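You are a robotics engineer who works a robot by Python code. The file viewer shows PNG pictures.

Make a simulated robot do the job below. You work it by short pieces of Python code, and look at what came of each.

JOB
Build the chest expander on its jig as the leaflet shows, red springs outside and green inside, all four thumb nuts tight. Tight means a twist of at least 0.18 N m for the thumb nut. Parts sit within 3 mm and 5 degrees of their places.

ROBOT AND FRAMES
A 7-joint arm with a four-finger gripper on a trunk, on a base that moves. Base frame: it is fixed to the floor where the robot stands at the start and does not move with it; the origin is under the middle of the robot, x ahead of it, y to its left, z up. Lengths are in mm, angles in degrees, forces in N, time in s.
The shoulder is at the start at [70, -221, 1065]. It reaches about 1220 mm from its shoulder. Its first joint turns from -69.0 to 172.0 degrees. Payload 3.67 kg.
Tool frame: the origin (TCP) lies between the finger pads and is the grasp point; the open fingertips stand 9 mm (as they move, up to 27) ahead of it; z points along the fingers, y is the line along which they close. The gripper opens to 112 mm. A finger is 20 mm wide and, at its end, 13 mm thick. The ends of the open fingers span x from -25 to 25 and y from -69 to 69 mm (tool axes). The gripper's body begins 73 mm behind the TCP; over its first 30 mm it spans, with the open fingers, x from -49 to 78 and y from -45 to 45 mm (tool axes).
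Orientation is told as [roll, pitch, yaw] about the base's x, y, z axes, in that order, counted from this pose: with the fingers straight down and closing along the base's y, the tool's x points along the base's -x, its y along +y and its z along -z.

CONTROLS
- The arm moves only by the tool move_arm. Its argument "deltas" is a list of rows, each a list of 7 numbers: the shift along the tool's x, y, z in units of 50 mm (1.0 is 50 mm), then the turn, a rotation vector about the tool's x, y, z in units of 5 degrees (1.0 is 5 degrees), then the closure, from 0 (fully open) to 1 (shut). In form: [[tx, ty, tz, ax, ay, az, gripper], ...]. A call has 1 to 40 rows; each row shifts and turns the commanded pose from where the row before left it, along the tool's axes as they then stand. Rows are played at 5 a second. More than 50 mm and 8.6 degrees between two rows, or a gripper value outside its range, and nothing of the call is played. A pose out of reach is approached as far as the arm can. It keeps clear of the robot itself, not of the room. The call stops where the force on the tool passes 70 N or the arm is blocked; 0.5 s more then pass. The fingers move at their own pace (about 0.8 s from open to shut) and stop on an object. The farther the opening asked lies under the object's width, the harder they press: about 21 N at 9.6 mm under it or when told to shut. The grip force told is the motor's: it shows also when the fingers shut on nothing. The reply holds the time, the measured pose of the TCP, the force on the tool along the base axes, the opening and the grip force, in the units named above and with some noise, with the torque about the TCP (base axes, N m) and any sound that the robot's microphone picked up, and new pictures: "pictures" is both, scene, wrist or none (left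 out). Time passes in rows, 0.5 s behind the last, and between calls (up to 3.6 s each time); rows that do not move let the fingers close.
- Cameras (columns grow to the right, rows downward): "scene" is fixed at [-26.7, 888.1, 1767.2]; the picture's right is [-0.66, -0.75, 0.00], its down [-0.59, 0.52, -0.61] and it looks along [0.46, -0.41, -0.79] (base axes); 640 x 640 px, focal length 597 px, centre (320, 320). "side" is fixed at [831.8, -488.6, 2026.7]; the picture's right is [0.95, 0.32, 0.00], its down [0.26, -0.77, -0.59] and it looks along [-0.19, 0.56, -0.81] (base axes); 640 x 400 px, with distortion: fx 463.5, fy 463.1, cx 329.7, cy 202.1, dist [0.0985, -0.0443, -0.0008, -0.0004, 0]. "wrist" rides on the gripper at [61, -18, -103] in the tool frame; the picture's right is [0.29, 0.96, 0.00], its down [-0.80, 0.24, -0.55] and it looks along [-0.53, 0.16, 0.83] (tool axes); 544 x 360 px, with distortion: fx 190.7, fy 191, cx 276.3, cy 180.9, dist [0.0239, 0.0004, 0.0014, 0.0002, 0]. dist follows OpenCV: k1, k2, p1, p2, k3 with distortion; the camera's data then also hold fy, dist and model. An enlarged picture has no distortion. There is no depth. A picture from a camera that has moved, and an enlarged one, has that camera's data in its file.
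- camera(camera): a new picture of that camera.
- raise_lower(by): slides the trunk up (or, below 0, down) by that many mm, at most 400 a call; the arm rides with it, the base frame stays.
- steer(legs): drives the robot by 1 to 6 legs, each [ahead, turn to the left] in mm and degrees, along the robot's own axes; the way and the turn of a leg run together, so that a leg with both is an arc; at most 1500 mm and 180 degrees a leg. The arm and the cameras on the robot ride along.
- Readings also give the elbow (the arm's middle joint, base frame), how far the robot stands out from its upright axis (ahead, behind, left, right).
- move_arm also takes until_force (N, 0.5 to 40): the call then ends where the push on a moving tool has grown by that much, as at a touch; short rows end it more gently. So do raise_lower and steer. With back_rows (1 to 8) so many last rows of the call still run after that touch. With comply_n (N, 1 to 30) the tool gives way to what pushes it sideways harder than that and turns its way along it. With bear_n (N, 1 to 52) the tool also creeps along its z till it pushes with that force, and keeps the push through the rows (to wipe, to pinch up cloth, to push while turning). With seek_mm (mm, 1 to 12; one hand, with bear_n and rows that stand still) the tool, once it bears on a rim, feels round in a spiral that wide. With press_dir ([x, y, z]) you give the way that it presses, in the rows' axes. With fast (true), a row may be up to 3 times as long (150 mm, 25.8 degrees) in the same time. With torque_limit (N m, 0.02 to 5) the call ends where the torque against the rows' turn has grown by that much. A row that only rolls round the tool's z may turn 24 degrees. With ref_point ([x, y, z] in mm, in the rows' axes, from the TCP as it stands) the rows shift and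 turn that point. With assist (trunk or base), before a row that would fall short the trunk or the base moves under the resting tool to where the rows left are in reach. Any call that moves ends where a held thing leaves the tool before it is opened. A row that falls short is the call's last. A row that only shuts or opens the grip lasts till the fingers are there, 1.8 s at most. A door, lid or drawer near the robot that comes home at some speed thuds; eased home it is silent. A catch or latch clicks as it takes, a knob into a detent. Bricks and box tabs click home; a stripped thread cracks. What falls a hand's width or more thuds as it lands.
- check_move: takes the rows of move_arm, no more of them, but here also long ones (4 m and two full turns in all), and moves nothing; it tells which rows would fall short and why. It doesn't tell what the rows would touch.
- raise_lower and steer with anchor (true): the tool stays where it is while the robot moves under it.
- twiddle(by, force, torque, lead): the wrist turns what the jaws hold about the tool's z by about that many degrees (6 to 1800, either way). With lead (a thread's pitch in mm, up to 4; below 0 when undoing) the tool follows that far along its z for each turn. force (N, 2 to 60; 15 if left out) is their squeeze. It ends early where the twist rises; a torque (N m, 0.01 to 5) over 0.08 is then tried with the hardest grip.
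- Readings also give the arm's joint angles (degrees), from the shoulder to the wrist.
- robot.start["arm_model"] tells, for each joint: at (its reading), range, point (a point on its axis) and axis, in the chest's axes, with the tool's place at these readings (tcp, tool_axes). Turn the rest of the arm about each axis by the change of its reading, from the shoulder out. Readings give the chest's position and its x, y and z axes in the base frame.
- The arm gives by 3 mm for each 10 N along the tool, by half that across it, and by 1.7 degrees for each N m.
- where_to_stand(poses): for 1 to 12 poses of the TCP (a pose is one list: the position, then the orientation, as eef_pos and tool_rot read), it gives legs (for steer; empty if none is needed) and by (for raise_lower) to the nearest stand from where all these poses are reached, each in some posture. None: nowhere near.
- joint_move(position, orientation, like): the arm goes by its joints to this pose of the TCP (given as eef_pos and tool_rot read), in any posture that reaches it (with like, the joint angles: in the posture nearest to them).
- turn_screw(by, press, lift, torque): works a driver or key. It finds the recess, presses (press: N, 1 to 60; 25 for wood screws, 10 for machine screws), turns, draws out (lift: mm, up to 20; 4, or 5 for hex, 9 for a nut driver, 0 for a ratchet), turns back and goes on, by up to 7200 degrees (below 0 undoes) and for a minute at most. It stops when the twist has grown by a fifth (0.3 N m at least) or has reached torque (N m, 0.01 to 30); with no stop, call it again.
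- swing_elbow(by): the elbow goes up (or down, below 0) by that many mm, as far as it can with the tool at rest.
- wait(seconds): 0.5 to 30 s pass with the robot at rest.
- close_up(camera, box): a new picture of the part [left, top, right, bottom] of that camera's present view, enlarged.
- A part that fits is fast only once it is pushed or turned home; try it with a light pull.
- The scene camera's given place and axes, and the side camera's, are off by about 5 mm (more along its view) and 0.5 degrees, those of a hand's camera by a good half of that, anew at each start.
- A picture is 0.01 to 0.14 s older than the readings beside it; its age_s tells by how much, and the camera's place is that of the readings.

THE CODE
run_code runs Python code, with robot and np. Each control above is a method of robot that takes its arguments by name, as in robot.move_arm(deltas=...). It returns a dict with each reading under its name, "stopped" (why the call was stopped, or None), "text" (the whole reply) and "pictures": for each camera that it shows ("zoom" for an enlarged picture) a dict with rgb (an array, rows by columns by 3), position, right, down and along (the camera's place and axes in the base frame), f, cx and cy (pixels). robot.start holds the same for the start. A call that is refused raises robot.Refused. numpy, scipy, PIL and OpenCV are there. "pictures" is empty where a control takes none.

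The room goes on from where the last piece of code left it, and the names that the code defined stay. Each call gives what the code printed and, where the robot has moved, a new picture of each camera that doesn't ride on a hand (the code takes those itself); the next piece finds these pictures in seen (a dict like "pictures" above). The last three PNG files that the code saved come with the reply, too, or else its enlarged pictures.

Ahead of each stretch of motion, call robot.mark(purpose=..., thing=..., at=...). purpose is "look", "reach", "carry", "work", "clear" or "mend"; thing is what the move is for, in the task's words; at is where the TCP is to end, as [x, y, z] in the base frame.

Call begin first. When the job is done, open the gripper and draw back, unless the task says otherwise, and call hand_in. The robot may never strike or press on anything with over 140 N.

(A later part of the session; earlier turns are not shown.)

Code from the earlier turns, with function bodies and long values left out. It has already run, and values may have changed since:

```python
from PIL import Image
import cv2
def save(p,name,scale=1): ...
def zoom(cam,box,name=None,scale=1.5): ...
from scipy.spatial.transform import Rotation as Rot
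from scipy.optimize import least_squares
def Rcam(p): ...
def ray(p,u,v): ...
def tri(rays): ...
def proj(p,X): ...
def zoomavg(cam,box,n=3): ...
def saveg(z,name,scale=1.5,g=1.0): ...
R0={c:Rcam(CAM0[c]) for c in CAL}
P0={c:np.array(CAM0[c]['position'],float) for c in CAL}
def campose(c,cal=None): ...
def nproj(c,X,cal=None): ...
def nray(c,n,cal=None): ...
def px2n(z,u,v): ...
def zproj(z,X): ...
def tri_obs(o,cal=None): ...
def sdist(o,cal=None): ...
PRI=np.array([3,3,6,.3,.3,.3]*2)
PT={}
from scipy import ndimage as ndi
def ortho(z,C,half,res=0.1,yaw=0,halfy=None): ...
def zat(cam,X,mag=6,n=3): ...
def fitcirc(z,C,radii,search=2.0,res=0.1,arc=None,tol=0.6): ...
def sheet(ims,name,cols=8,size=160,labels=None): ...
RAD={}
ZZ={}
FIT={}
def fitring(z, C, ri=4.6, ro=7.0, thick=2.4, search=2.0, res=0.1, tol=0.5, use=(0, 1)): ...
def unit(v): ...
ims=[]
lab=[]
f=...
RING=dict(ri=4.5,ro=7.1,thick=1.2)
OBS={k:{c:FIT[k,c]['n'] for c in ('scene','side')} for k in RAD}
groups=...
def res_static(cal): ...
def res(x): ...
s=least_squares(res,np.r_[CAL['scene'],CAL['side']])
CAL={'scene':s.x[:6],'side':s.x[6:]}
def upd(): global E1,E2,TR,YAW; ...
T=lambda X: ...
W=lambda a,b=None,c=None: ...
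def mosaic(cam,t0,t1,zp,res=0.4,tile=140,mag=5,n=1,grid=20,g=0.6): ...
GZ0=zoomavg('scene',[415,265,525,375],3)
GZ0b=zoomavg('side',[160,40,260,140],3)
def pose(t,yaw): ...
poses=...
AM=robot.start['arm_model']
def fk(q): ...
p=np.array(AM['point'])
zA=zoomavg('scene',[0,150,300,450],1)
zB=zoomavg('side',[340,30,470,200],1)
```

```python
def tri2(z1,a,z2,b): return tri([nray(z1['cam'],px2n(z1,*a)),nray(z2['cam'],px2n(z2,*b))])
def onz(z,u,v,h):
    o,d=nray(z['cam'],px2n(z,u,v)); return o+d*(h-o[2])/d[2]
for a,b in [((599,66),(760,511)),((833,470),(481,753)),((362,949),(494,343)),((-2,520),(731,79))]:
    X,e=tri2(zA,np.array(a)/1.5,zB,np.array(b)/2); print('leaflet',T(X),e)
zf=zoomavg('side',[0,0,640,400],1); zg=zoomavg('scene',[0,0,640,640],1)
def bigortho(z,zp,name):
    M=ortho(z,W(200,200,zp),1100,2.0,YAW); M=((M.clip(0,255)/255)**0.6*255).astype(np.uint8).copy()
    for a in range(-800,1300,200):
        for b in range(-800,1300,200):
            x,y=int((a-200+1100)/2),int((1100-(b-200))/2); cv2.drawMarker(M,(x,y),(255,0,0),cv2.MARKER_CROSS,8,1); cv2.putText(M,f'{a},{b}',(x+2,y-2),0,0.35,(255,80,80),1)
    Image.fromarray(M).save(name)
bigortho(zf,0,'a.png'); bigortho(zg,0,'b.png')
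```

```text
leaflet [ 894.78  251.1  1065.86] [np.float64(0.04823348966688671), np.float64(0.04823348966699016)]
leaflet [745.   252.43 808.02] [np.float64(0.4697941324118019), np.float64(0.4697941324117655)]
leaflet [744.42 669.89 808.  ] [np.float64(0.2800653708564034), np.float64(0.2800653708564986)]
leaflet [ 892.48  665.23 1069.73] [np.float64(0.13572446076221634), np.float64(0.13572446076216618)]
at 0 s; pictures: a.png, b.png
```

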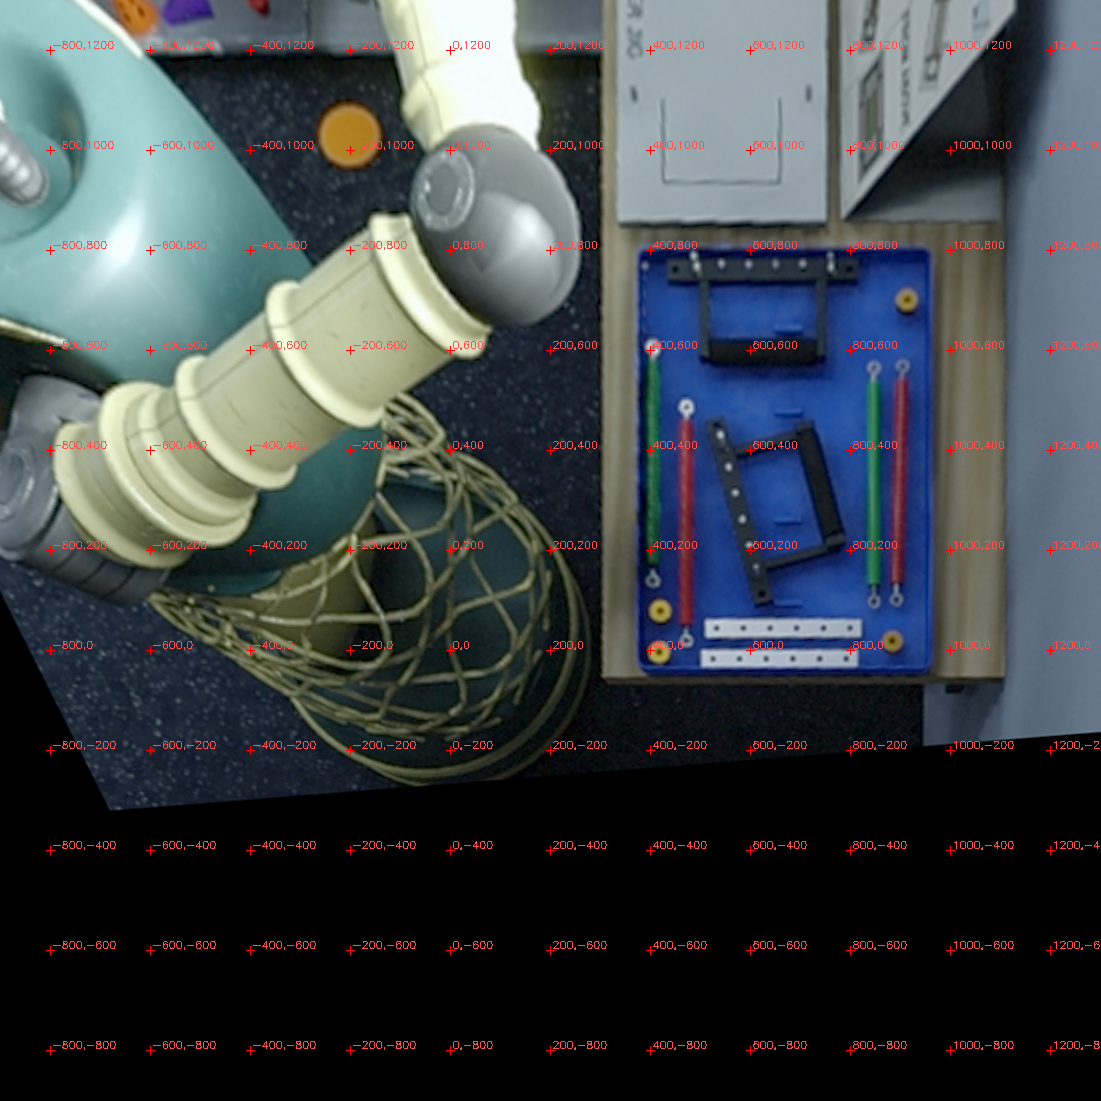

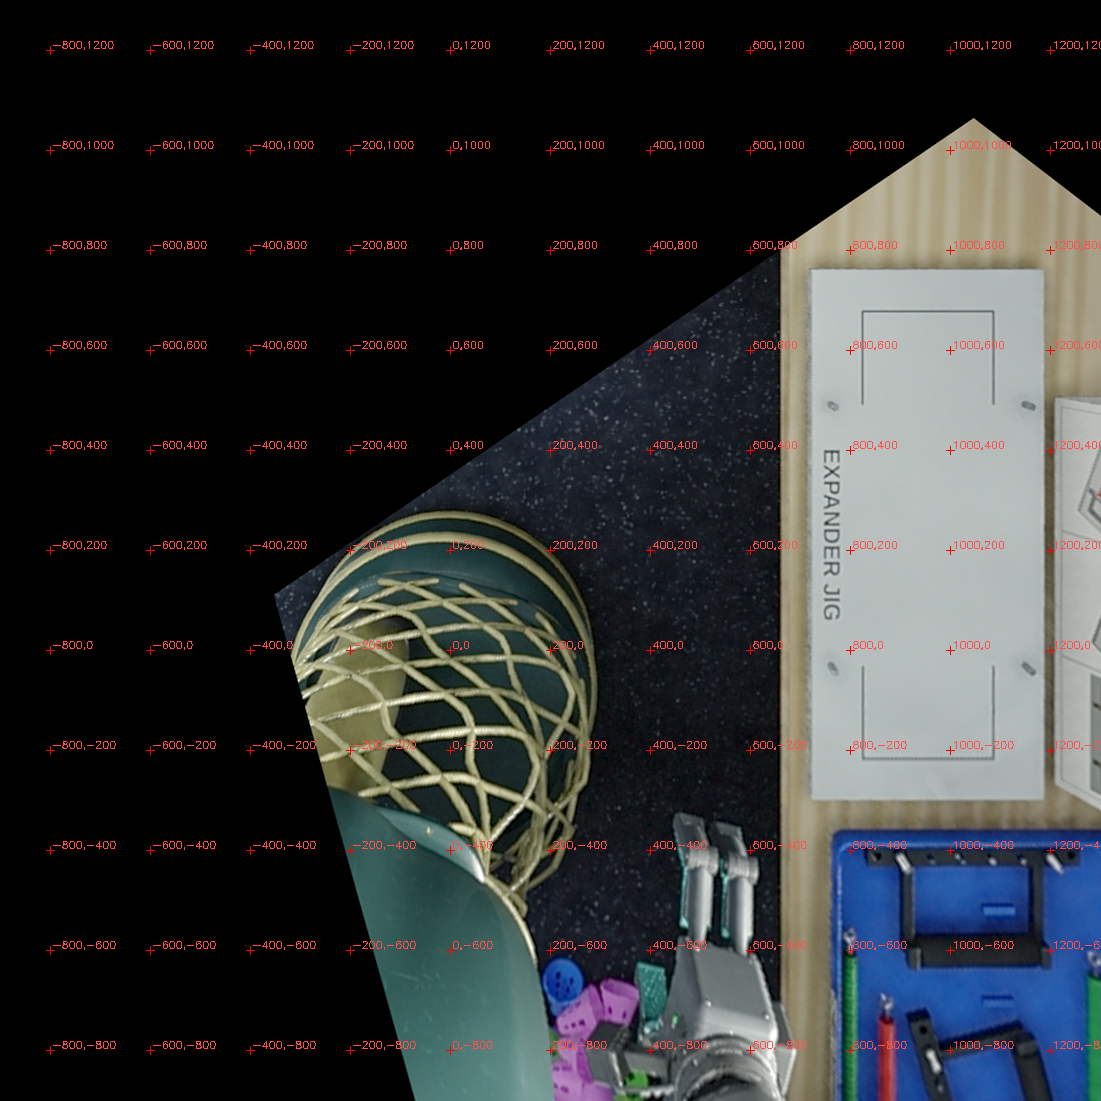

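```python
w0=robot.camera(camera='wrist')['pictures']['wrist']
Rt0=np.array(AM['tool_axes']).T; U,S_,Vt=np.linalg.svd(Rt0); Rt0=U@Vt
RM=Rt0.T@Rcam(w0); PM=np.array([61.3,-18.0,-103.0])
def tool_from(w):
    R=Rcam(w)@RM.T; return np.array(w['position'])-R@PM,R
def tool(): return tool_from(robot.camera(camera='wrist')['pictures']['wrist'])
RD=np.diag([-1.,1,-1])
def rpy(R): return Rot.from_matrix(R@RD.T).as_euler('xyz',degrees=True)
def trpy(R): return Rot.from_matrix(TR.T@R@RD.T).as_euler('xyz',degrees=True)
GP=[dict(pose=tool(),scene=GZ0,side=GZ0b)]
WZ0=zoomavg('wrist',[200,150,380,270],3)
LOG=[]
def rep(r,full=False):
    p,R=tool(); LOG.append((r,p,R))
    if full: print(r['text'])
    else:
        print('t',r.get('t'),'stop',r.get('stopped'),'| T',T(p),'rpy',trpy(R),'| F',r.get('ft_force'),'M',r.get('moment'),'gap',r.get('finger_gap'),'grip',r.get('grasp_force'))
        ex={k:v for k,v in r.items() if k not in robot.start and k!='pictures'}
        if ex: print('   ',ex)
    return p,R
endp=W(0,420,0)+TR@np.array([214,384,1071])
robot.mark(purpose='reach',thing='handle',at=[float(v) for v in endp])
r=robot.steer(legs=[[0,-76],[-420,0],[0,90]])
p,R=rep(r,True); print(p,T(p),rpy(R))
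```

```text
t: 9.5
eef_pos: [13.4, 833.7, 1071.3]
tool_rot: [0.1, 0.0, 13.3]
ft_force: [-0.6, -0.1, -0.3]
moment: [0.02, -0.01, -0.02]
finger_gap: 112.1
grasp_force: 0.1
joint angles: [117.4, -20.0, 105.6, 105.6, 116.0, 88.2, -51.2]
elbow: [373.7, 513.2, 1295.9]
trunk travel left (down, up): [-513.0, 327.0]
robot x, y, heading: [-109.5, 414.0, 13.3]
stands out: [586.0, 280.0, 463.0, 307.0]
chest position: [-105.8, 410.0, 1065.3]
chest axes: [[0.9726, 0.2326, -0.0001], [-0.2326, 0.9726, -0.0003], [0.0, 0.0003, 1.0]]
[  12.8   835.14 1071.36] [ 216.37  806.73 1071.36] [ 0.   -0.06 13.5 ]
at 9 s; pictures: scene, side, 215_zoom.png, 216_zoom.png, 217_zoom.png
```

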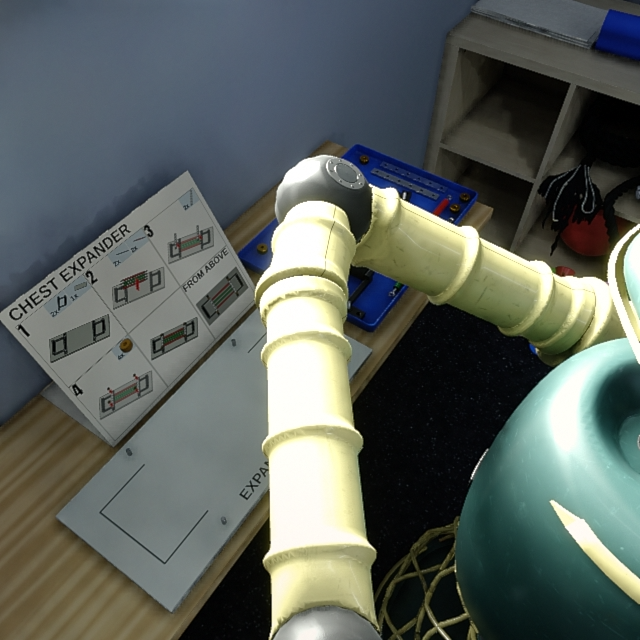

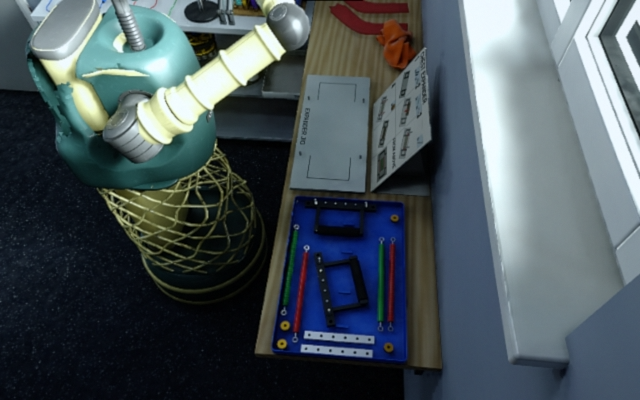

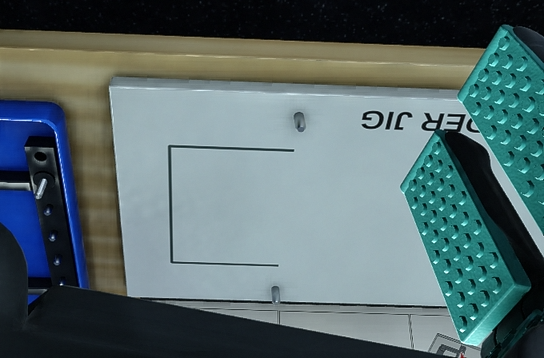

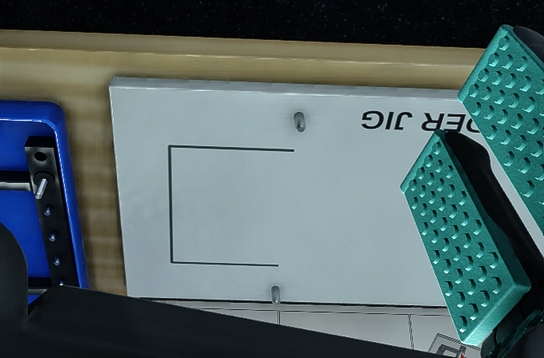

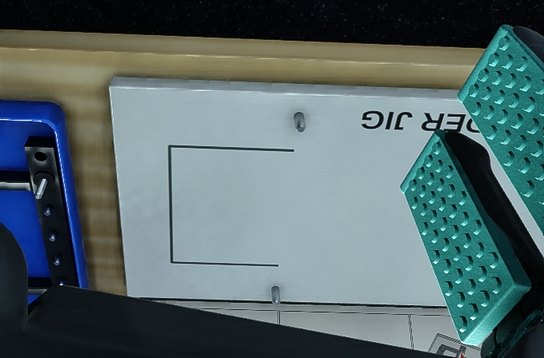

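```python
from scipy.spatial.transform import Slerp
def ori(yaw=0,r1=0,r2=0):
    # tool down, yaw relative to the bench; r1, r2: leans about the bench axes e1, e2
    return TR@Rot.from_rotvec(np.radians([r1,r2,0])).as_matrix()@Rot.from_euler('z',yaw,degrees=True).as_matrix()@RD
def clo(gap): return float(np.clip(1-gap/112.0,0,1))
ST={'g':0.0}
def plan(wps,start=None,smooth=0.4):
    # wps: (pos, R, speed mm/s, closure or None)
    p0,Ra=start or tool()
    ts=[0];ps=[p0];Rs=[Ra];gs=[];g=ST['g']
    for p,R,v,gg in wps:
        R=Rs[-1] if R is None else R
        ang=np.degrees(Rot.from_matrix(Rs[-1].T@R).magnitude())
        ts.append(ts[-1]+max(np.linalg.norm(p-ps[-1])/v,ang/38,0.01));ps.append(np.array(p,float));Rs.append(R)
        g=g if gg is None else gg; gs.append(g)
    n=max(1,int(np.ceil((ts[-1]+smooth)/0.2-1e-6))); ts=np.array(ts); ts=ts*(n*0.2-smooth)/ts[-1]
    sl=Slerp(ts,Rot.from_matrix(np.array(Rs))); ps=np.array(ps)
    rows=[];pp,Rp=p0,Ra;path=[]
    for i in range(1,n+1):
        tt=np.clip(np.linspace(i*0.2-smooth,i*0.2,21),0,ts[-1])
        p=np.array([np.interp(tt,ts,ps[:,k]).mean() for k in range(3)]); R=sl(tt).mean().as_matrix()
        seg=min(max(np.searchsorted(ts,tt[0]+1e-9)-1,0),len(gs)-1)
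        rows.append([float(x) for x in np.r_[Rp.T@(p-pp)/50,np.degrees(Rot.from_matrix(Rp.T@R).as_rotvec())/5,gs[seg]]])
        pp,Rp=p,R;path.append(p)
    return rows,np.array(path),(pp,Rp)
def go(wps,start=None,smooth=0.4,hold=0,full=False,**kw):
    rows,path,end=plan(wps,start or ST.get('cmd'),smooth)
    rows+= [[0,0,0,0,0,0,rows[-1][6]]]*hold
    r=robot.move_arm(deltas=rows,**kw); ST['g']=rows[-1][6]
    p,R=rep(r,full)
    ST['cmd']=None; ST['last']=end
    print('    rows',len(rows),'miss',T(p-end[0]),np.degrees(Rot.from_matrix(R@end[1].T).as_rotvec())@TR,'elbow',T(r['elbow']),'q',r['joint angles'])
    return r
def mark(purpose,thing,p): robot.mark(purpose=purpose,thing=thing,at=[float(round(v,1)) for v in p])
wps=[(W(560,330,1000),ori(0),240,clo(56)),(W(650,81,925),ori(0),220,None),(W(650,81,890),ori(0),120,None)]
rows,path,end=plan(wps); print(len(rows)); print(robot.check_move(deltas=rows)['text'])
```

```text
23
every row is in reach
at 9 s; pictures: scene, side
```

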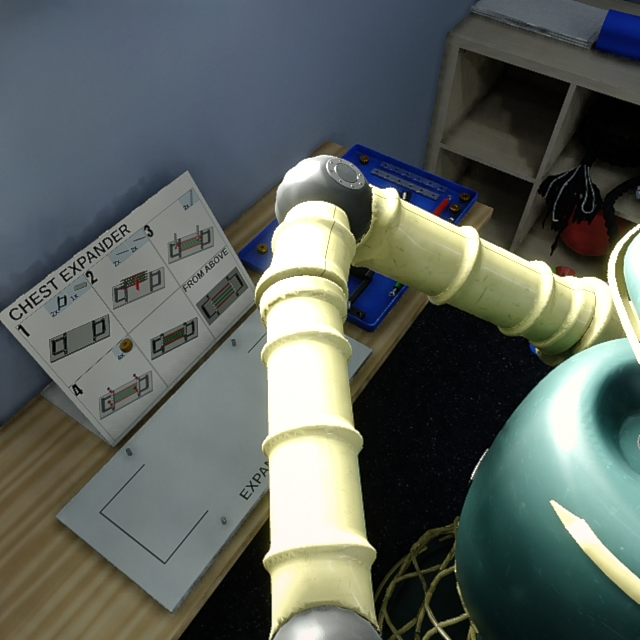

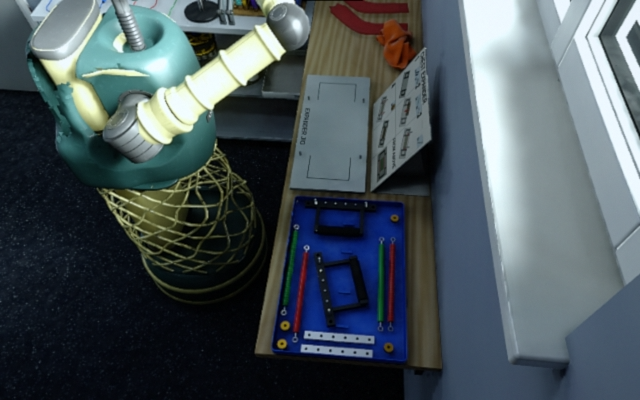

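```python
def wzoom(X,mag=5,n=2):
    w=robot.camera(camera='wrist')['pictures']['wrist']
    u,v=proj(w,X)[0]; ww,h=544/mag,360/mag
    l=min(max(u-ww/2,0),544-ww);t=min(max(v-h/2,0),360-h)
    z=zoomavg('wrist',[l,t,l+ww,t+h],n); return z
WZ1=wzoom(W(600,720,820),4)
PT['nut4']=W(526.5,-276.5,822.5); RAD['nut4']=[4.0]
OBS['nut4']={c:fitcirc(zat(c,PT['nut4'],8,2),PT['nut4'],[4.0])['n'] for c in ('scene','side')}; upd(); print(T(PT['nut4']),sdist(OBS['nut4']))
mark('reach','handle',wps[-1][0])
r=go(wps)
p,R=tool()
GP.append(dict(pose=(p,R),scene=zat('scene',p+[0,0,50],6),side=zat('side',p+[0,0,50],6)))
saveg(GP[-1]['scene'],'a.png',1.6,0.7); saveg(GP[-1]['side'],'b.png',2,0.7)
w=robot.camera(camera='wrist')['pictures']['wrist']; save(w,'c.png',2)
```

```text
[ 526.94 -275.76  822.49] -0.15826793883902615
t 15.0 stop None | T [650.23  80.59 892.31] rpy [ 0.15 -0.25 -0.25] | F [-0.3, 0.1, 0.2] M [-0.02, 0.02, 0.0] gap 56.0 grip 0.1
    {"joints allow a turn about the tool's z of": [300.0, -40.0]}
    rows 23 miss [ 0.23 -0.41  2.31] [ 0.14 -0.25 -0.25] elbow [ 312.15 -259.18 1070.  ] q [89.9, 65.1, 95.7, 115.2, 92.1, 94.9, -130.3]
at 15 s; pictures: scene, side, a.png, b.png, c.png
```

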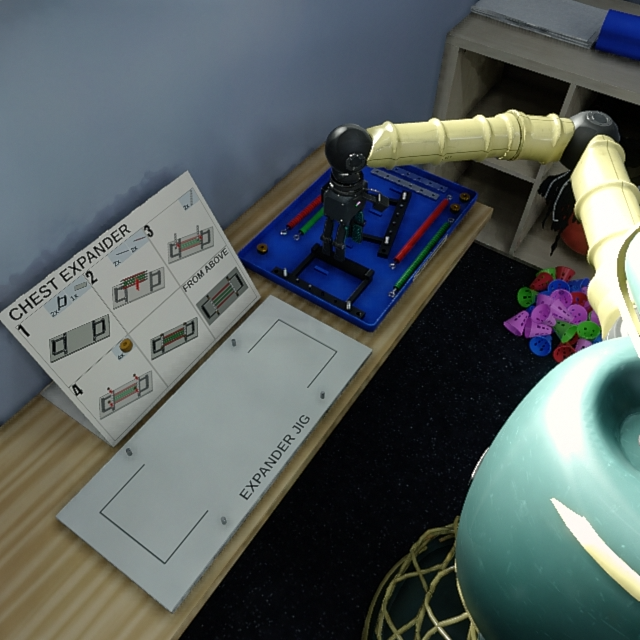

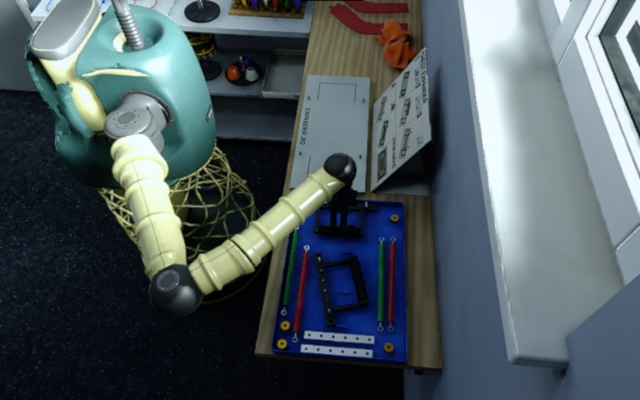

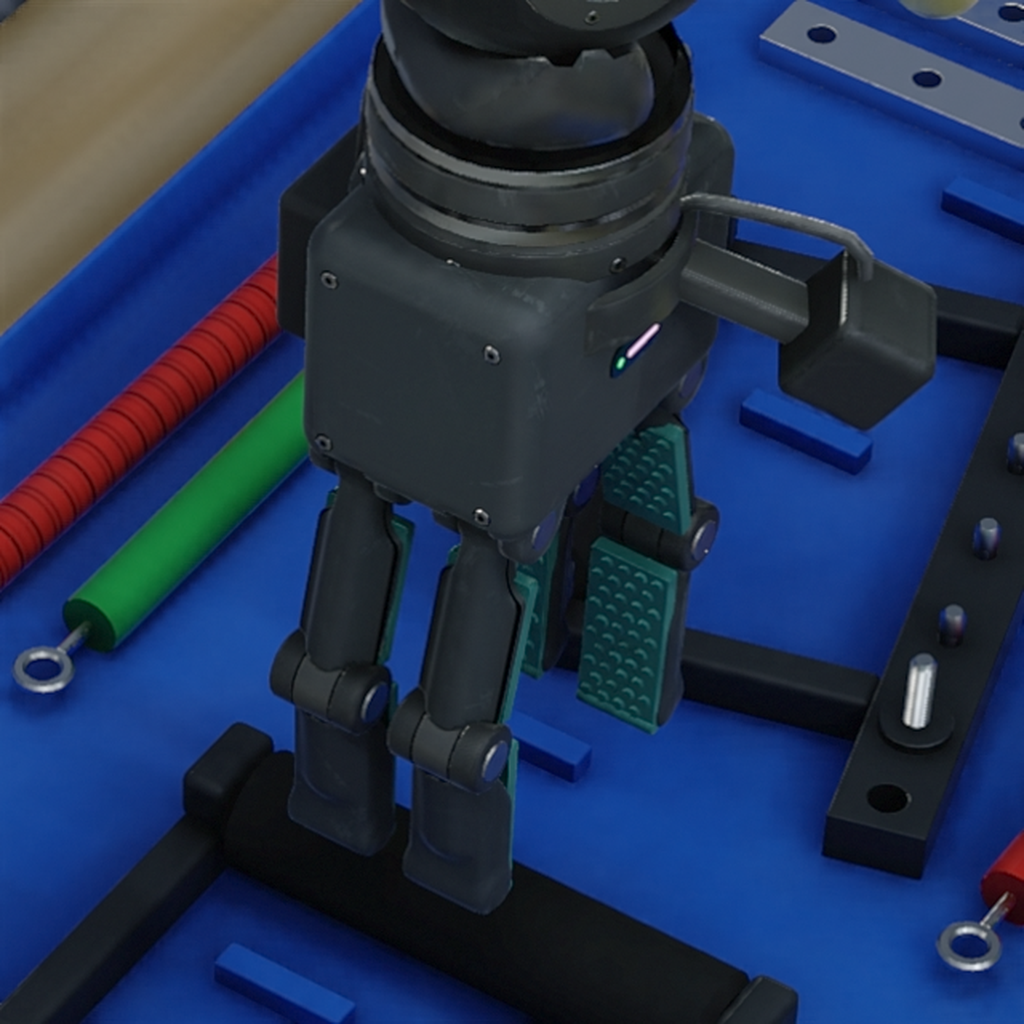

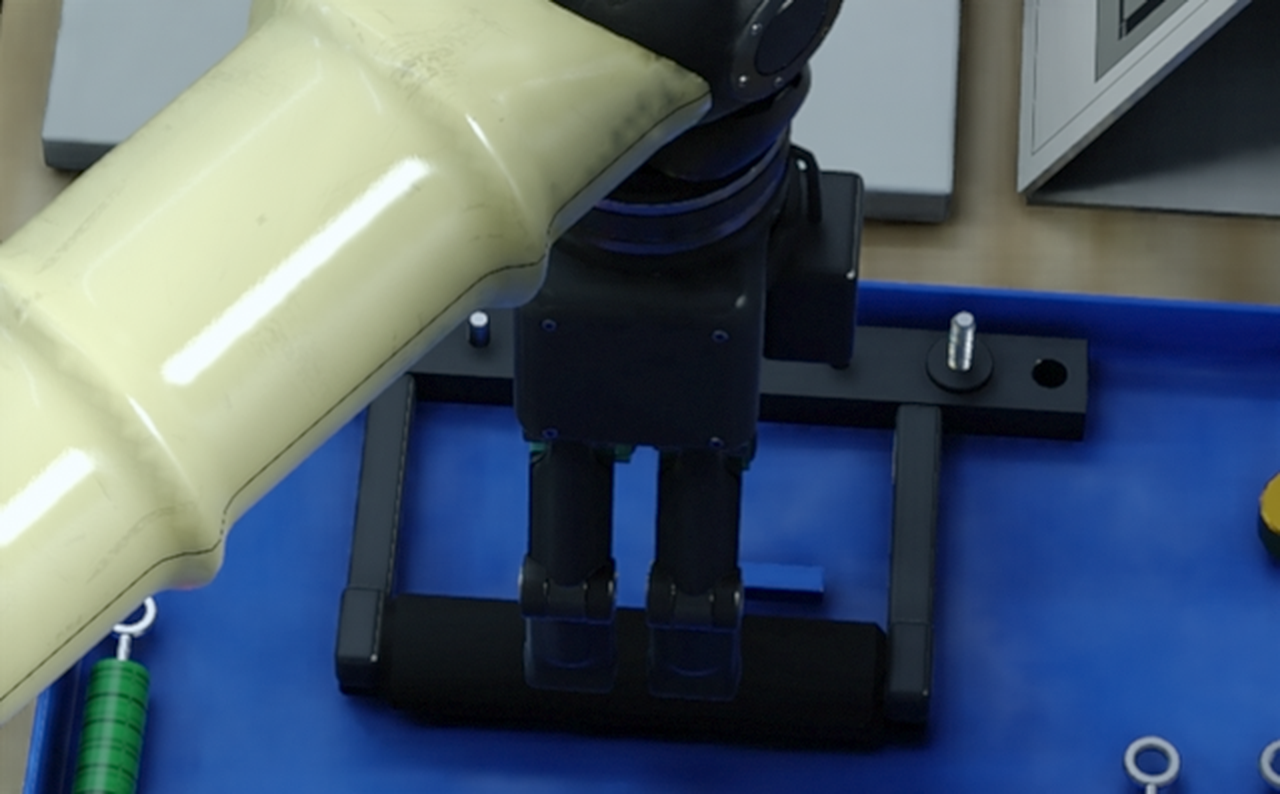

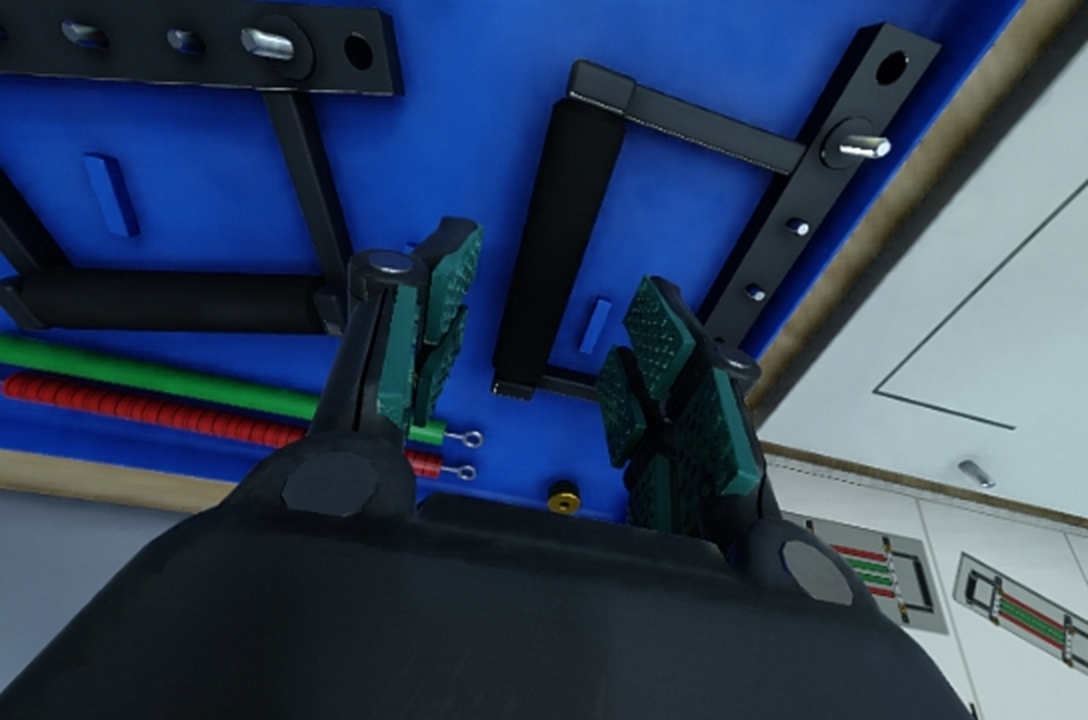

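```python
def plane(z,C,ax,ay,hx,hy,res=0.1):
    xs=np.arange(-hx,hx+1e-6,res); ys=np.arange(-hy,hy+1e-6,res); gx,gy=np.meshgrid(xs,ys)
    X=(np.array(C)+gx[...,None]*ax+gy[...,None]*ay).reshape(-1,3)
    uv=zproj(z,X).reshape(gx.shape+(2,)).astype(np.float32)-0.5
    return cv2.remap(np.asarray(z['rgb'],np.float32),uv[...,0],uv[...,1],cv2.INTER_CUBIC)
def stretch(im,lo=0.5,hi=99.8,g=0.7):
    a,b=np.percentile(im,[lo,hi]); return (((im-a)/(b-a+1e-6)).clip(0,1)**g*255).astype(np.uint8)
def crop(z,u,v,h=12,s=8):
    M=np.array([[1/s,0,u-0.5-h+0.5/s],[0,1/s,v-0.5-h+0.5/s]],float)
    im=cv2.warpAffine(np.asarray(z['rgb'],np.float32),M,(2*h*s,2*h*s),flags=cv2.INTER_CUBIC|cv2.WARP_INVERSE_MAP)
    im=stretch(im).copy(); cv2.drawMarker(im,(h*s,h*s),(255,0,0),cv2.MARKER_CROSS,10,1); return im
saveg(GZ0,'b.png',1.6,0.7)
pk={'scene':[(329,280),(491,354),(323,442),(481,517)],'side':[(549,325),(720,336),(550,433),(716,443)]}
ims=[]
for c,s in (('scene',1.6),('side',2)):
    for u,v in pk[c]: ims.append(crop(GP[1][c],u/s,v/s,10,12))
sheet(ims,'a.png',4,240)
```

```text
at 15 s; pictures: b.png, a.png
```

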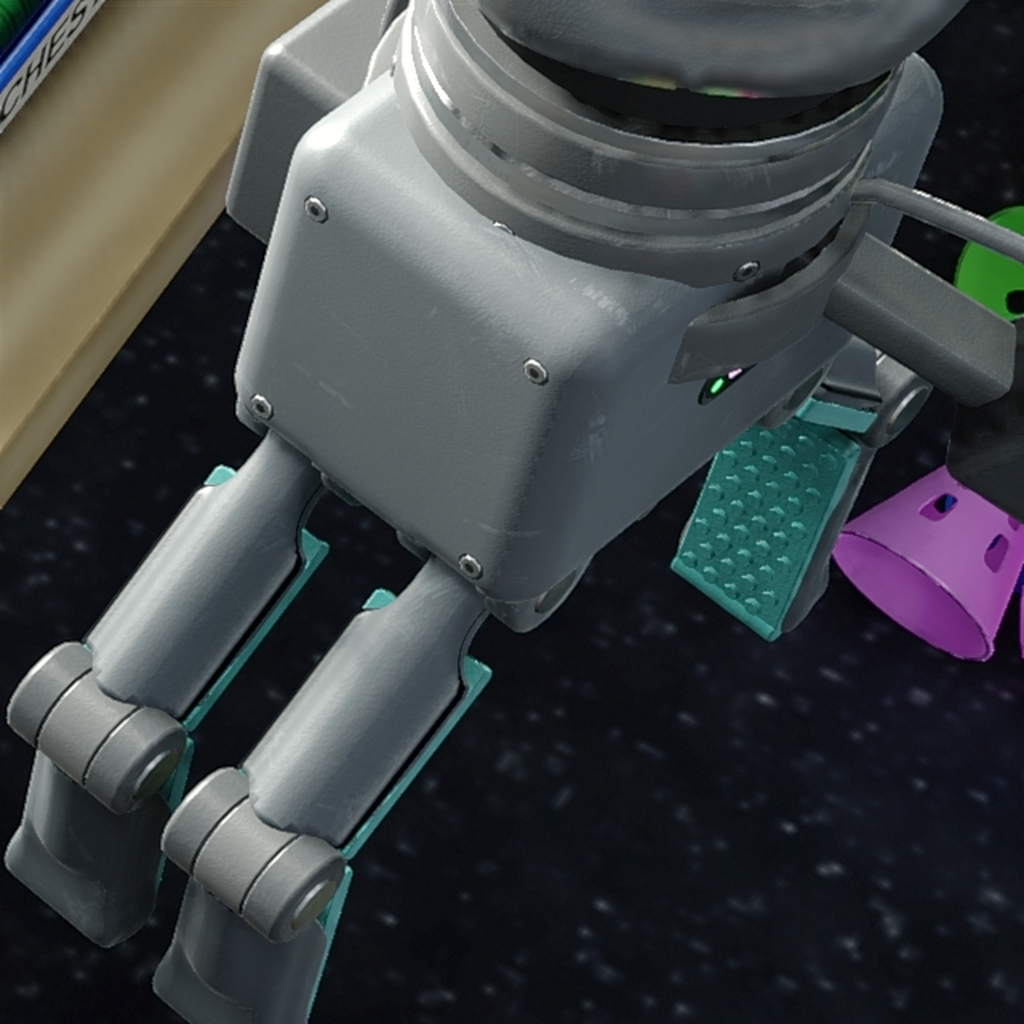

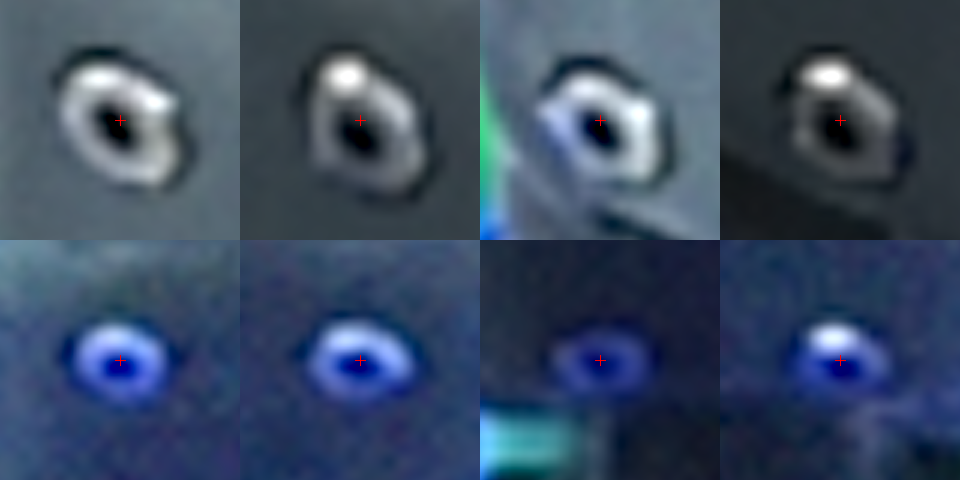

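```python
CAL['wrist']=np.zeros(6)
def campose(c,cal=None):
    cal=cal or CAL
    if isinstance(c,str): Pn,Rn,k=P0[c],R0[c],cal[c]
    else: Pn,Rn,k=c[0],c[1],cal['wrist']
    return Pn+Rn@k[:3], Rn@Rot.from_rotvec(np.radians(k[3:])).as_matrix()
def fixw(z):
    if isinstance(z['cam'],str) and z['cam']=='wrist': z['cam']=(np.array(z['position'],float),Rcam(z))
    return z
_wz=wzoom
def wzoom(X,mag=5,n=2): return fixw(_wz(X,mag,n))
fixw(WZ0);fixw(WZ1)
def darkc(z,u,v,rad=2.5):
    g=ndi.gaussian_filter(np.asarray(z['rgb'],float).mean(2),0.7)
    o=np.arange(-rad,rad+.01,0.1); ox,oy=np.meshgrid(o,o)
    val=ndi.map_coordinates(g,[v-0.5+oy,u-0.5+ox],order=3); val[np.hypot(ox,oy)>rad]=999
    i=np.unravel_index(val.argmin(),val.shape); return u+ox[i],v+oy[i]
SCR=[]  # (pose, cam, sx, sy, top/bot, n)
for (u,v),sx,tb in zip(pk['scene'],(-1,1,-1,1),(0,0,1,1)): SCR.append((GP[1]['pose'],'scene',sx,1,tb,px2n(GP[1]['scene'],*darkc(GP[1]['scene'],u/1.6,v/1.6,2))))
for (u,v),sx,tb in zip(pk['side'],(1,-1,1,-1),(0,0,1,1)): SCR.append((GP[1]['pose'],'side',sx,-1,tb,px2n(GP[1]['side'],*darkc(GP[1]['side'],u/2,v/2,1.2))))
for (u,v),sx,tb in zip([(316,209),(535,371),(260,407),(470,566)],(-1,1,-1,1),(0,0,1,1)): SCR.append((GP[0]['pose'],'scene',sx,1,tb,px2n(GZ0,*darkc(GZ0,u/1.6,v/1.6,2))))
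WOB=[];ims=[];lab=[]
for k in ['H1near','H1t0','H1t1','H1t2','H2a','H2t5','H2t4','H2t3','nut1','p_fr']:
    z=wzoom(PT[k],6); f=fitcirc(z,PT[k],[4.7] if k in('H1near','H2a') else RAD[k],search=9); ims.append(f['vis']);lab.append(k); print(k,T(f['X']-PT[k]),f['r'],f['rms']); WOB.append((k,z['cam'],f['n']))
for z,ks in ((WZ0,['p_nr','p_fr']),(WZ1,['p_nl','p_fl'])):
    for k in ks:
        f=fitcirc(z,PT[k],[2.5],search=9); ims.append(f['vis']);lab.append(k); print(k,T(f['X']-PT[k]),f['r'],f['rms'])
sheet(ims,'a.png',5,250,lab)
WZ2=fixw(zoomavg('wrist',[190,95,360,207],3)); saveg(WZ2,'b.png',2.2,0.6); saveg(WZ1,'c.png',2.2,0.8)
```

```text
H1near [-0.59 -4.36  0.  ] [4.77] 0.09986225591814296
H1t0 [-0.52 -5.04  0.  ] [2.] 0.02545031332545125
H1t1 [-0.99 -4.65  0.  ] [2.03] 0.01891256842684634
H1t2 [-1.34 -4.82  0.  ] [2.01] 0.018565703845301318
H2a [-0.98 -2.86  0.  ] [4.73] 0.04167970959386741
H2t5 [-2.26  7.52  0.  ] [2.63] 0.0736690225561487
H2t4 [-1.13 -1.96  0.  ] [2.] 0.09914047399195648
H2t3 [-1.2  -1.58  0.  ] [1.98] 0.08753071057687184
nut1 [-4.97 -4.94  0.  ] [3.99] 0.10017118988821534
p_fr [-2.3  -7.55  0.  ] [2.43] 0.08908206512764767
p_nr [-4.63 -4.28  0.  ] [2.36] 0.11532688028208474
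p_fr [-8.51  1.58  0.  ] [2.78] 0.10872017545823143
p_nl [-9.72 -0.61  0.  ] [2.61] 0.1681200853186312
p_fl [-9.33 -5.96  0.  ] [2.48] 0.1894578036515143
at 15 s; pictures: a.png, b.png, c.png
```

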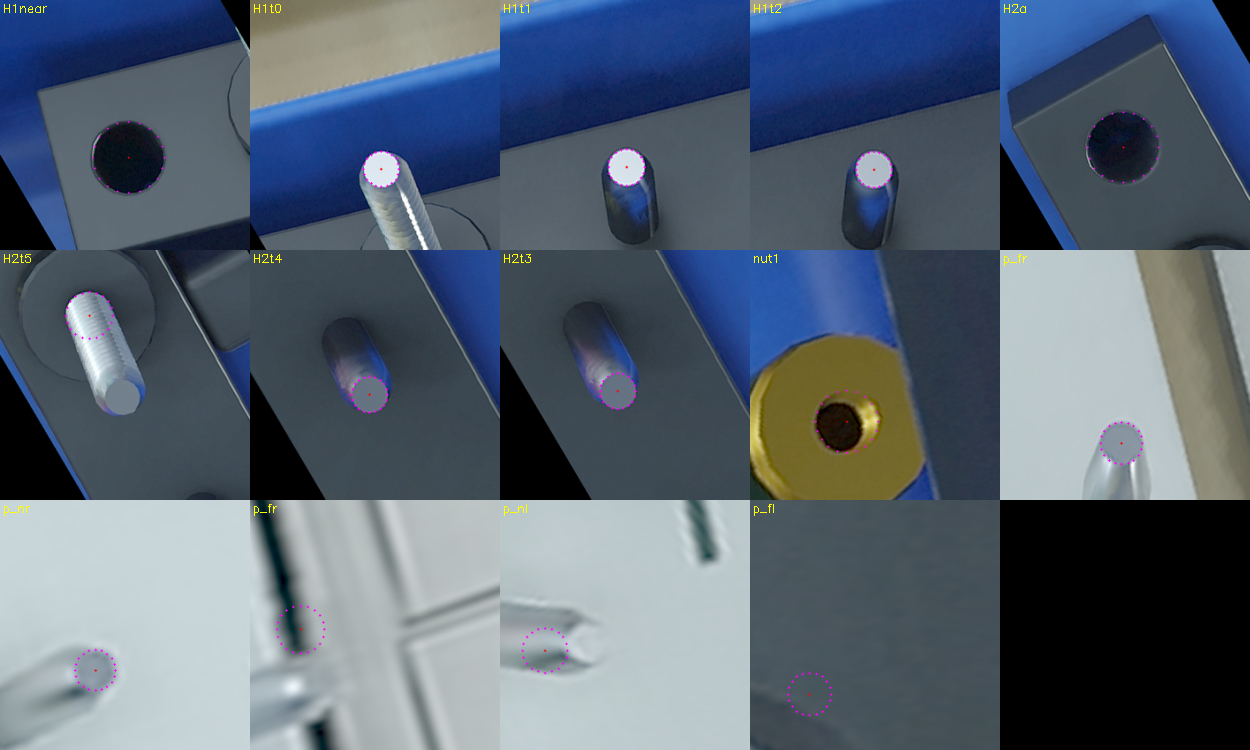

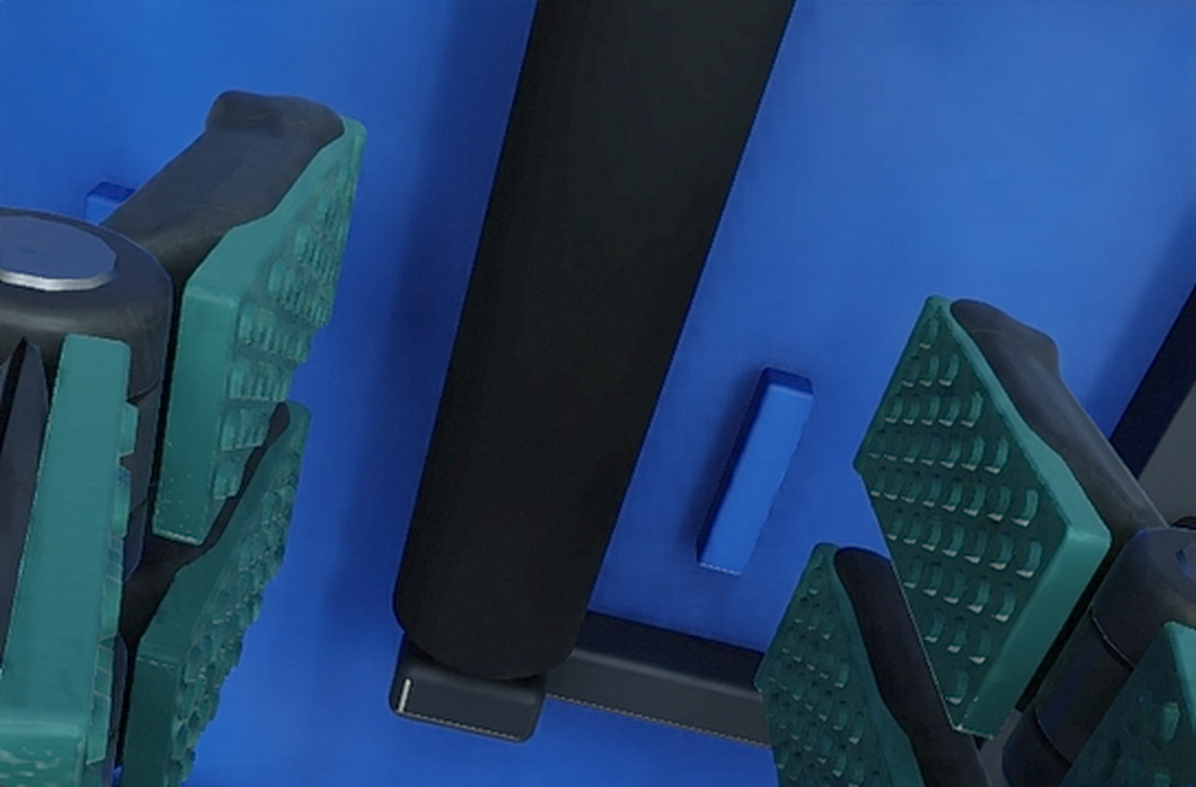

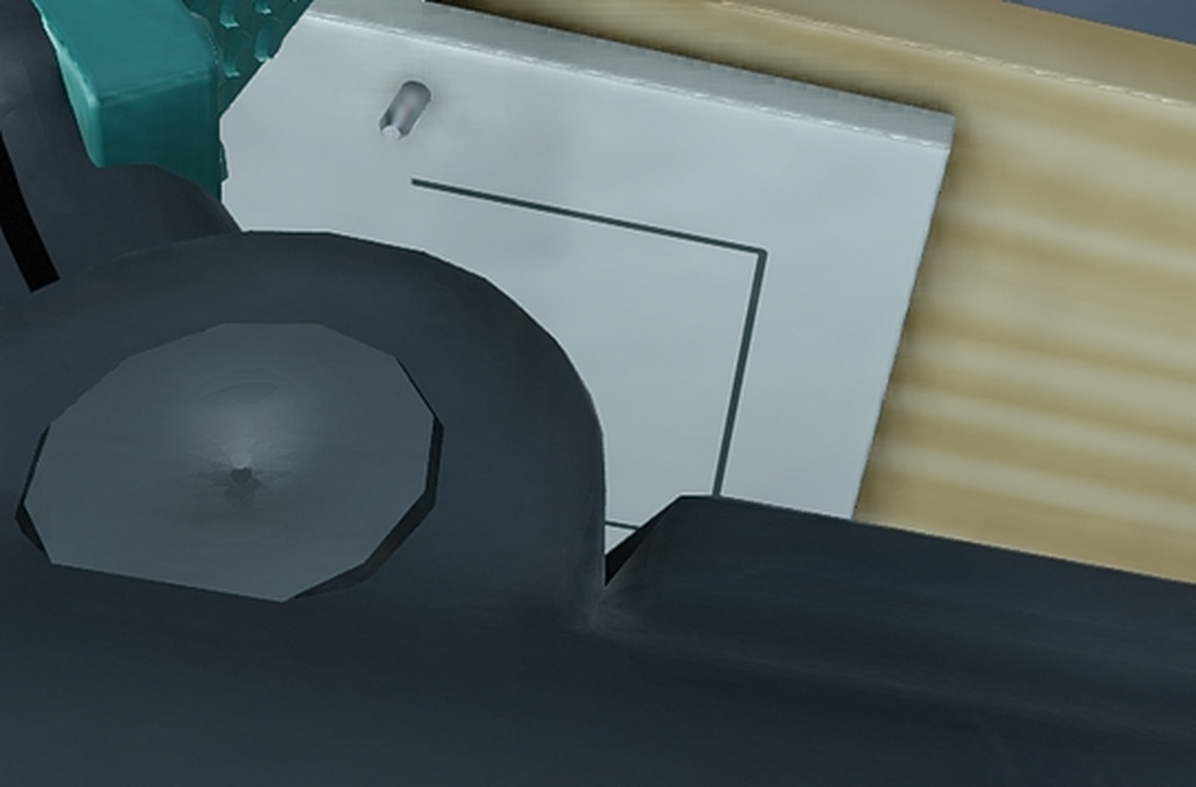

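```python
WOB=[o for o in WOB if o[0]!='H2t5']
WOB.append(('p_nr',WZ0['cam'],fitcirc(WZ0,PT['p_nr'],[2.5],search=9)['n']))
WOB.append(('p_nl',WZ1['cam'],px2n(WZ1,391/2.2,132/2.2)))
PAD=[]
for (u,v),xi,sy in [((929,298),0,1),((854,466),1,1),((815,547),2,1),((755,686),3,1),((365,125),0,-1),((329,325),1,-1),((308,406),2,-1)]:
    PAD.append((GP[1]['pose'],WZ2['cam'],xi,sy,56.0,px2n(WZ2,u/2.2,v/2.2)))
for (u,v),xi in [((501,26),0),((458,99),1),((438,130),2),((401,188),3)]: PAD.append((GP[0]['pose'],WZ0['cam'],xi,1,112.1,px2n(WZ0,u,v)))
for (u,v),xi in [((671,568),1),((772,641),0)]: PAD.append((GP[0]['pose'],'scene',xi,-1,112.1,px2n(GZ0,u/1.6,v/1.6)))
for (u,v),xi in [((577,696),1),((654,732),0)]: PAD.append((GP[1]['pose'],'scene',xi,-1,56.0,px2n(GP[1]['scene'],u/1.6,v/1.6)))
def rerr(cam,X,n,cal):
    P,_=campose(cam,cal); return (nproj(cam,X,cal)[0]-n)*np.linalg.norm(X-P)/(1+n@n)
def unpack(x): return {'scene':x[:6],'side':x[6:12],'wrist':x[12:18]},x[18:24].reshape(2,3),x[24:29]
def res(x,verbose=False):
    cal,sc,(xo,xi_,dy,e112,e56)=unpack(x)
    r=list(x[:12]/np.array([4,4,7,.5,.5,.5]*2))+list(x[12:18]/np.array([2,2,3,.3,.3,.3]))+[(e112-9)/0.4]
    rs=res_static(cal); r+=rs
    a=[rerr(c,p+R@(sc[tb]*[sx,sy,1]),n,cal) for (p,R),c,sx,sy,tb,n in SCR]
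    b=[rerr(c,tri_obs(OBS[k],cal)[0],n,cal) for k,c,n in WOB]
    c_=[rerr(c,p+R@np.array([[xo,xi_,-xi_,-xo][i],sy*(g/2+dy),e112 if g>100 else e56]),n,cal) for (p,R),c,i,sy,g,n in PAD]
    if verbose: print(np.std(rs)*0.1); print(np.array(a).T); print(np.array(b).T); print(np.array(c_).T)
    return np.r_[r,np.ravel(a)/0.2,np.ravel(b)/0.2,np.ravel(c_)/0.3]
X0=np.r_[CAL['scene'],CAL['side'],np.zeros(6),20,43,-120,20,43,-85,25,5,0.8,9,24]
s=least_squares(res,X0); res(s.x,True); print(unpack(s.x),s.cost)
```

```text
0.06259768220248135
[[ 0.06  0.09  0.03  0.05  0.12  0.04  0.05 -0.11  0.    0.05 -0.06  0.05]
 [-0.09 -0.15 -0.02 -0.08  0.13  0.13  0.1  -0.02 -0.    0.08 -0.06  0.11]]
[[-0.26  0.06 -0.22 -0.16 -0.04 -0.13 -0.09 -0.04 -0.12  0.6  -0.25]
 [ 0.01 -0.01 -0.05 -0.06  0.06  0.03  0.01  0.22 -0.05  0.2  -0.31]]
[[ 0.3   0.01  0.44  0.16  0.05 -0.18  0.2   0.46 -0.13 -0.26 -0.13  0.07 -0.13 -0.31 -0.46]
 [-0.13  0.28 -0.1  -0.21  0.12 -0.16  0.53 -0.26 -0.29  0.06  0.02 -0.3  -0.01  0.02  0.2 ]]
({'scene': array([ 2.85,  1.53,  4.39,  0.69,  0.7 , -0.29]), 'side': array([-0.8 ,  2.29, -3.06, -0.16, -0.17,  0.06]), 'wrist': array([ 2.22, -0.85,  0.12, -0.22, -0.09, -0.07])}, array([[  19.03,   40.9 , -128.41],
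       [  19.01,   41.04,  -86.49]]), array([25.  ,  5.03,  0.31,  8.95, 24.89])) 39.61268351194806
at 15 s; pictures: none, as the robot has not moved
```

```python
XB=s.x.copy(); CAL=unpack(XB)[0]; upd(); print(YAW)
for k in PT:
    if k in OBS: print(k,T(PT[k]))
def ext(g): return 27-63+np.sqrt(63**2-(g/2-11.9)**2)
def hframe(pts):
    # frame of a handle from its six pin tops: origin on the bar's top, x along the bar
    pts=np.array(pts); m=pts.mean(0); d=pts[5]-pts[0]+0.6*(pts[4]-pts[1]); d[2]=0; d=unit(d)
    return m,d
m,d=hframe([PT[f'H1t{i}'] for i in range(6)])
ZBAR=PT['H1near'][2]; ZF=ZBAR-14
g1=m+101*np.array([d[1],-d[0],0]); g1[2]=ZF+7+27; y1=np.degrees(np.arctan2(d[1],d[0]))-YAW
print(T(g1),y1,ZF)
mark('reach','handle',g1)
r=go([(g1+[0,0,25],ori(y1),80,clo(42)),(g1,ori(y1),60,None)])
```

```text
14.154297472249718
nut1 [820.78 141.87 819.97]
nut2 [ 803.18 -264.81  819.81]
nut3 [ 526.84 -229.1   819.77]
R1a [816.23  67.35 810.93]
R1b [ 808.95 -212.9   810.87]
G1a [781.92  65.38 810.87]
G1b [ 782.27 -214.88  810.82]
R2a [557.03  18.3  810.87]
R2b [ 557.35 -261.78  811.01]
G2a [517.23  90.2  810.93]
G2b [ 517.48 -190.02  810.96]
H1far [752.76 180.2  816.44]
H1near [544.68 179.47 816.39]
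H2a [593.97  -6.78 816.45]
S1far [ 753.36 -246.31  810.47]
S1near [ 593.34 -246.54  810.39]
S2far [ 748.82 -283.14  810.3 ]
S2near [ 588.65 -283.12  810.42]
p_fr [703.57 384.17 832.73]
p_nr [495.46 383.96 832.64]
p_nl [495.47 664.25 832.79]
p_fl [703.56 664.45 832.75]
H2b [ 647.94 -207.6   816.36]
H1t0 [568.56 179.7  838.92]
H1t1 [600.65 179.65 825.57]
H1t2 [632.66 179.8  825.62]
H1t3 [664.67 179.89 825.67]
H1t4 [696.72 180.01 825.64]
H1t5 [728.74 180.2  838.81]
H2t0 [ 641.55 -184.63  838.79]
H2t1 [ 633.27 -153.7   825.7 ]
H2t2 [ 625.01 -122.87  825.69]
H2t3 [616.7  -91.84 825.68]
H2t4 [608.42 -60.95 825.67]
H2t5 [600.11 -29.92 838.79]
nut4 [ 525.56 -278.28  819.8 ]
[649.    78.88 836.39] 0.18633910010970745 802.3896375315901
t 16.7 stop None | T [648.57  76.78 835.46] rpy [-0.09  0.2   0.58] | F [0.0, 0.9, 0.1] M [0.0, 0.0, -0.03] gap 42.2 grip 0.0
    {"joints allow a turn about the tool's z of": [300.0, -40.0]}
    rows 7 miss [-0.42 -2.09 -0.93] [-0.09  0.2   0.39] elbow [ 305.59 -262.08 1050.9 ] q [86.3, 65.6, 93.6, 115.6, 88.7, 91.1, -131.3]
at 17 s; pictures: scene, side
```

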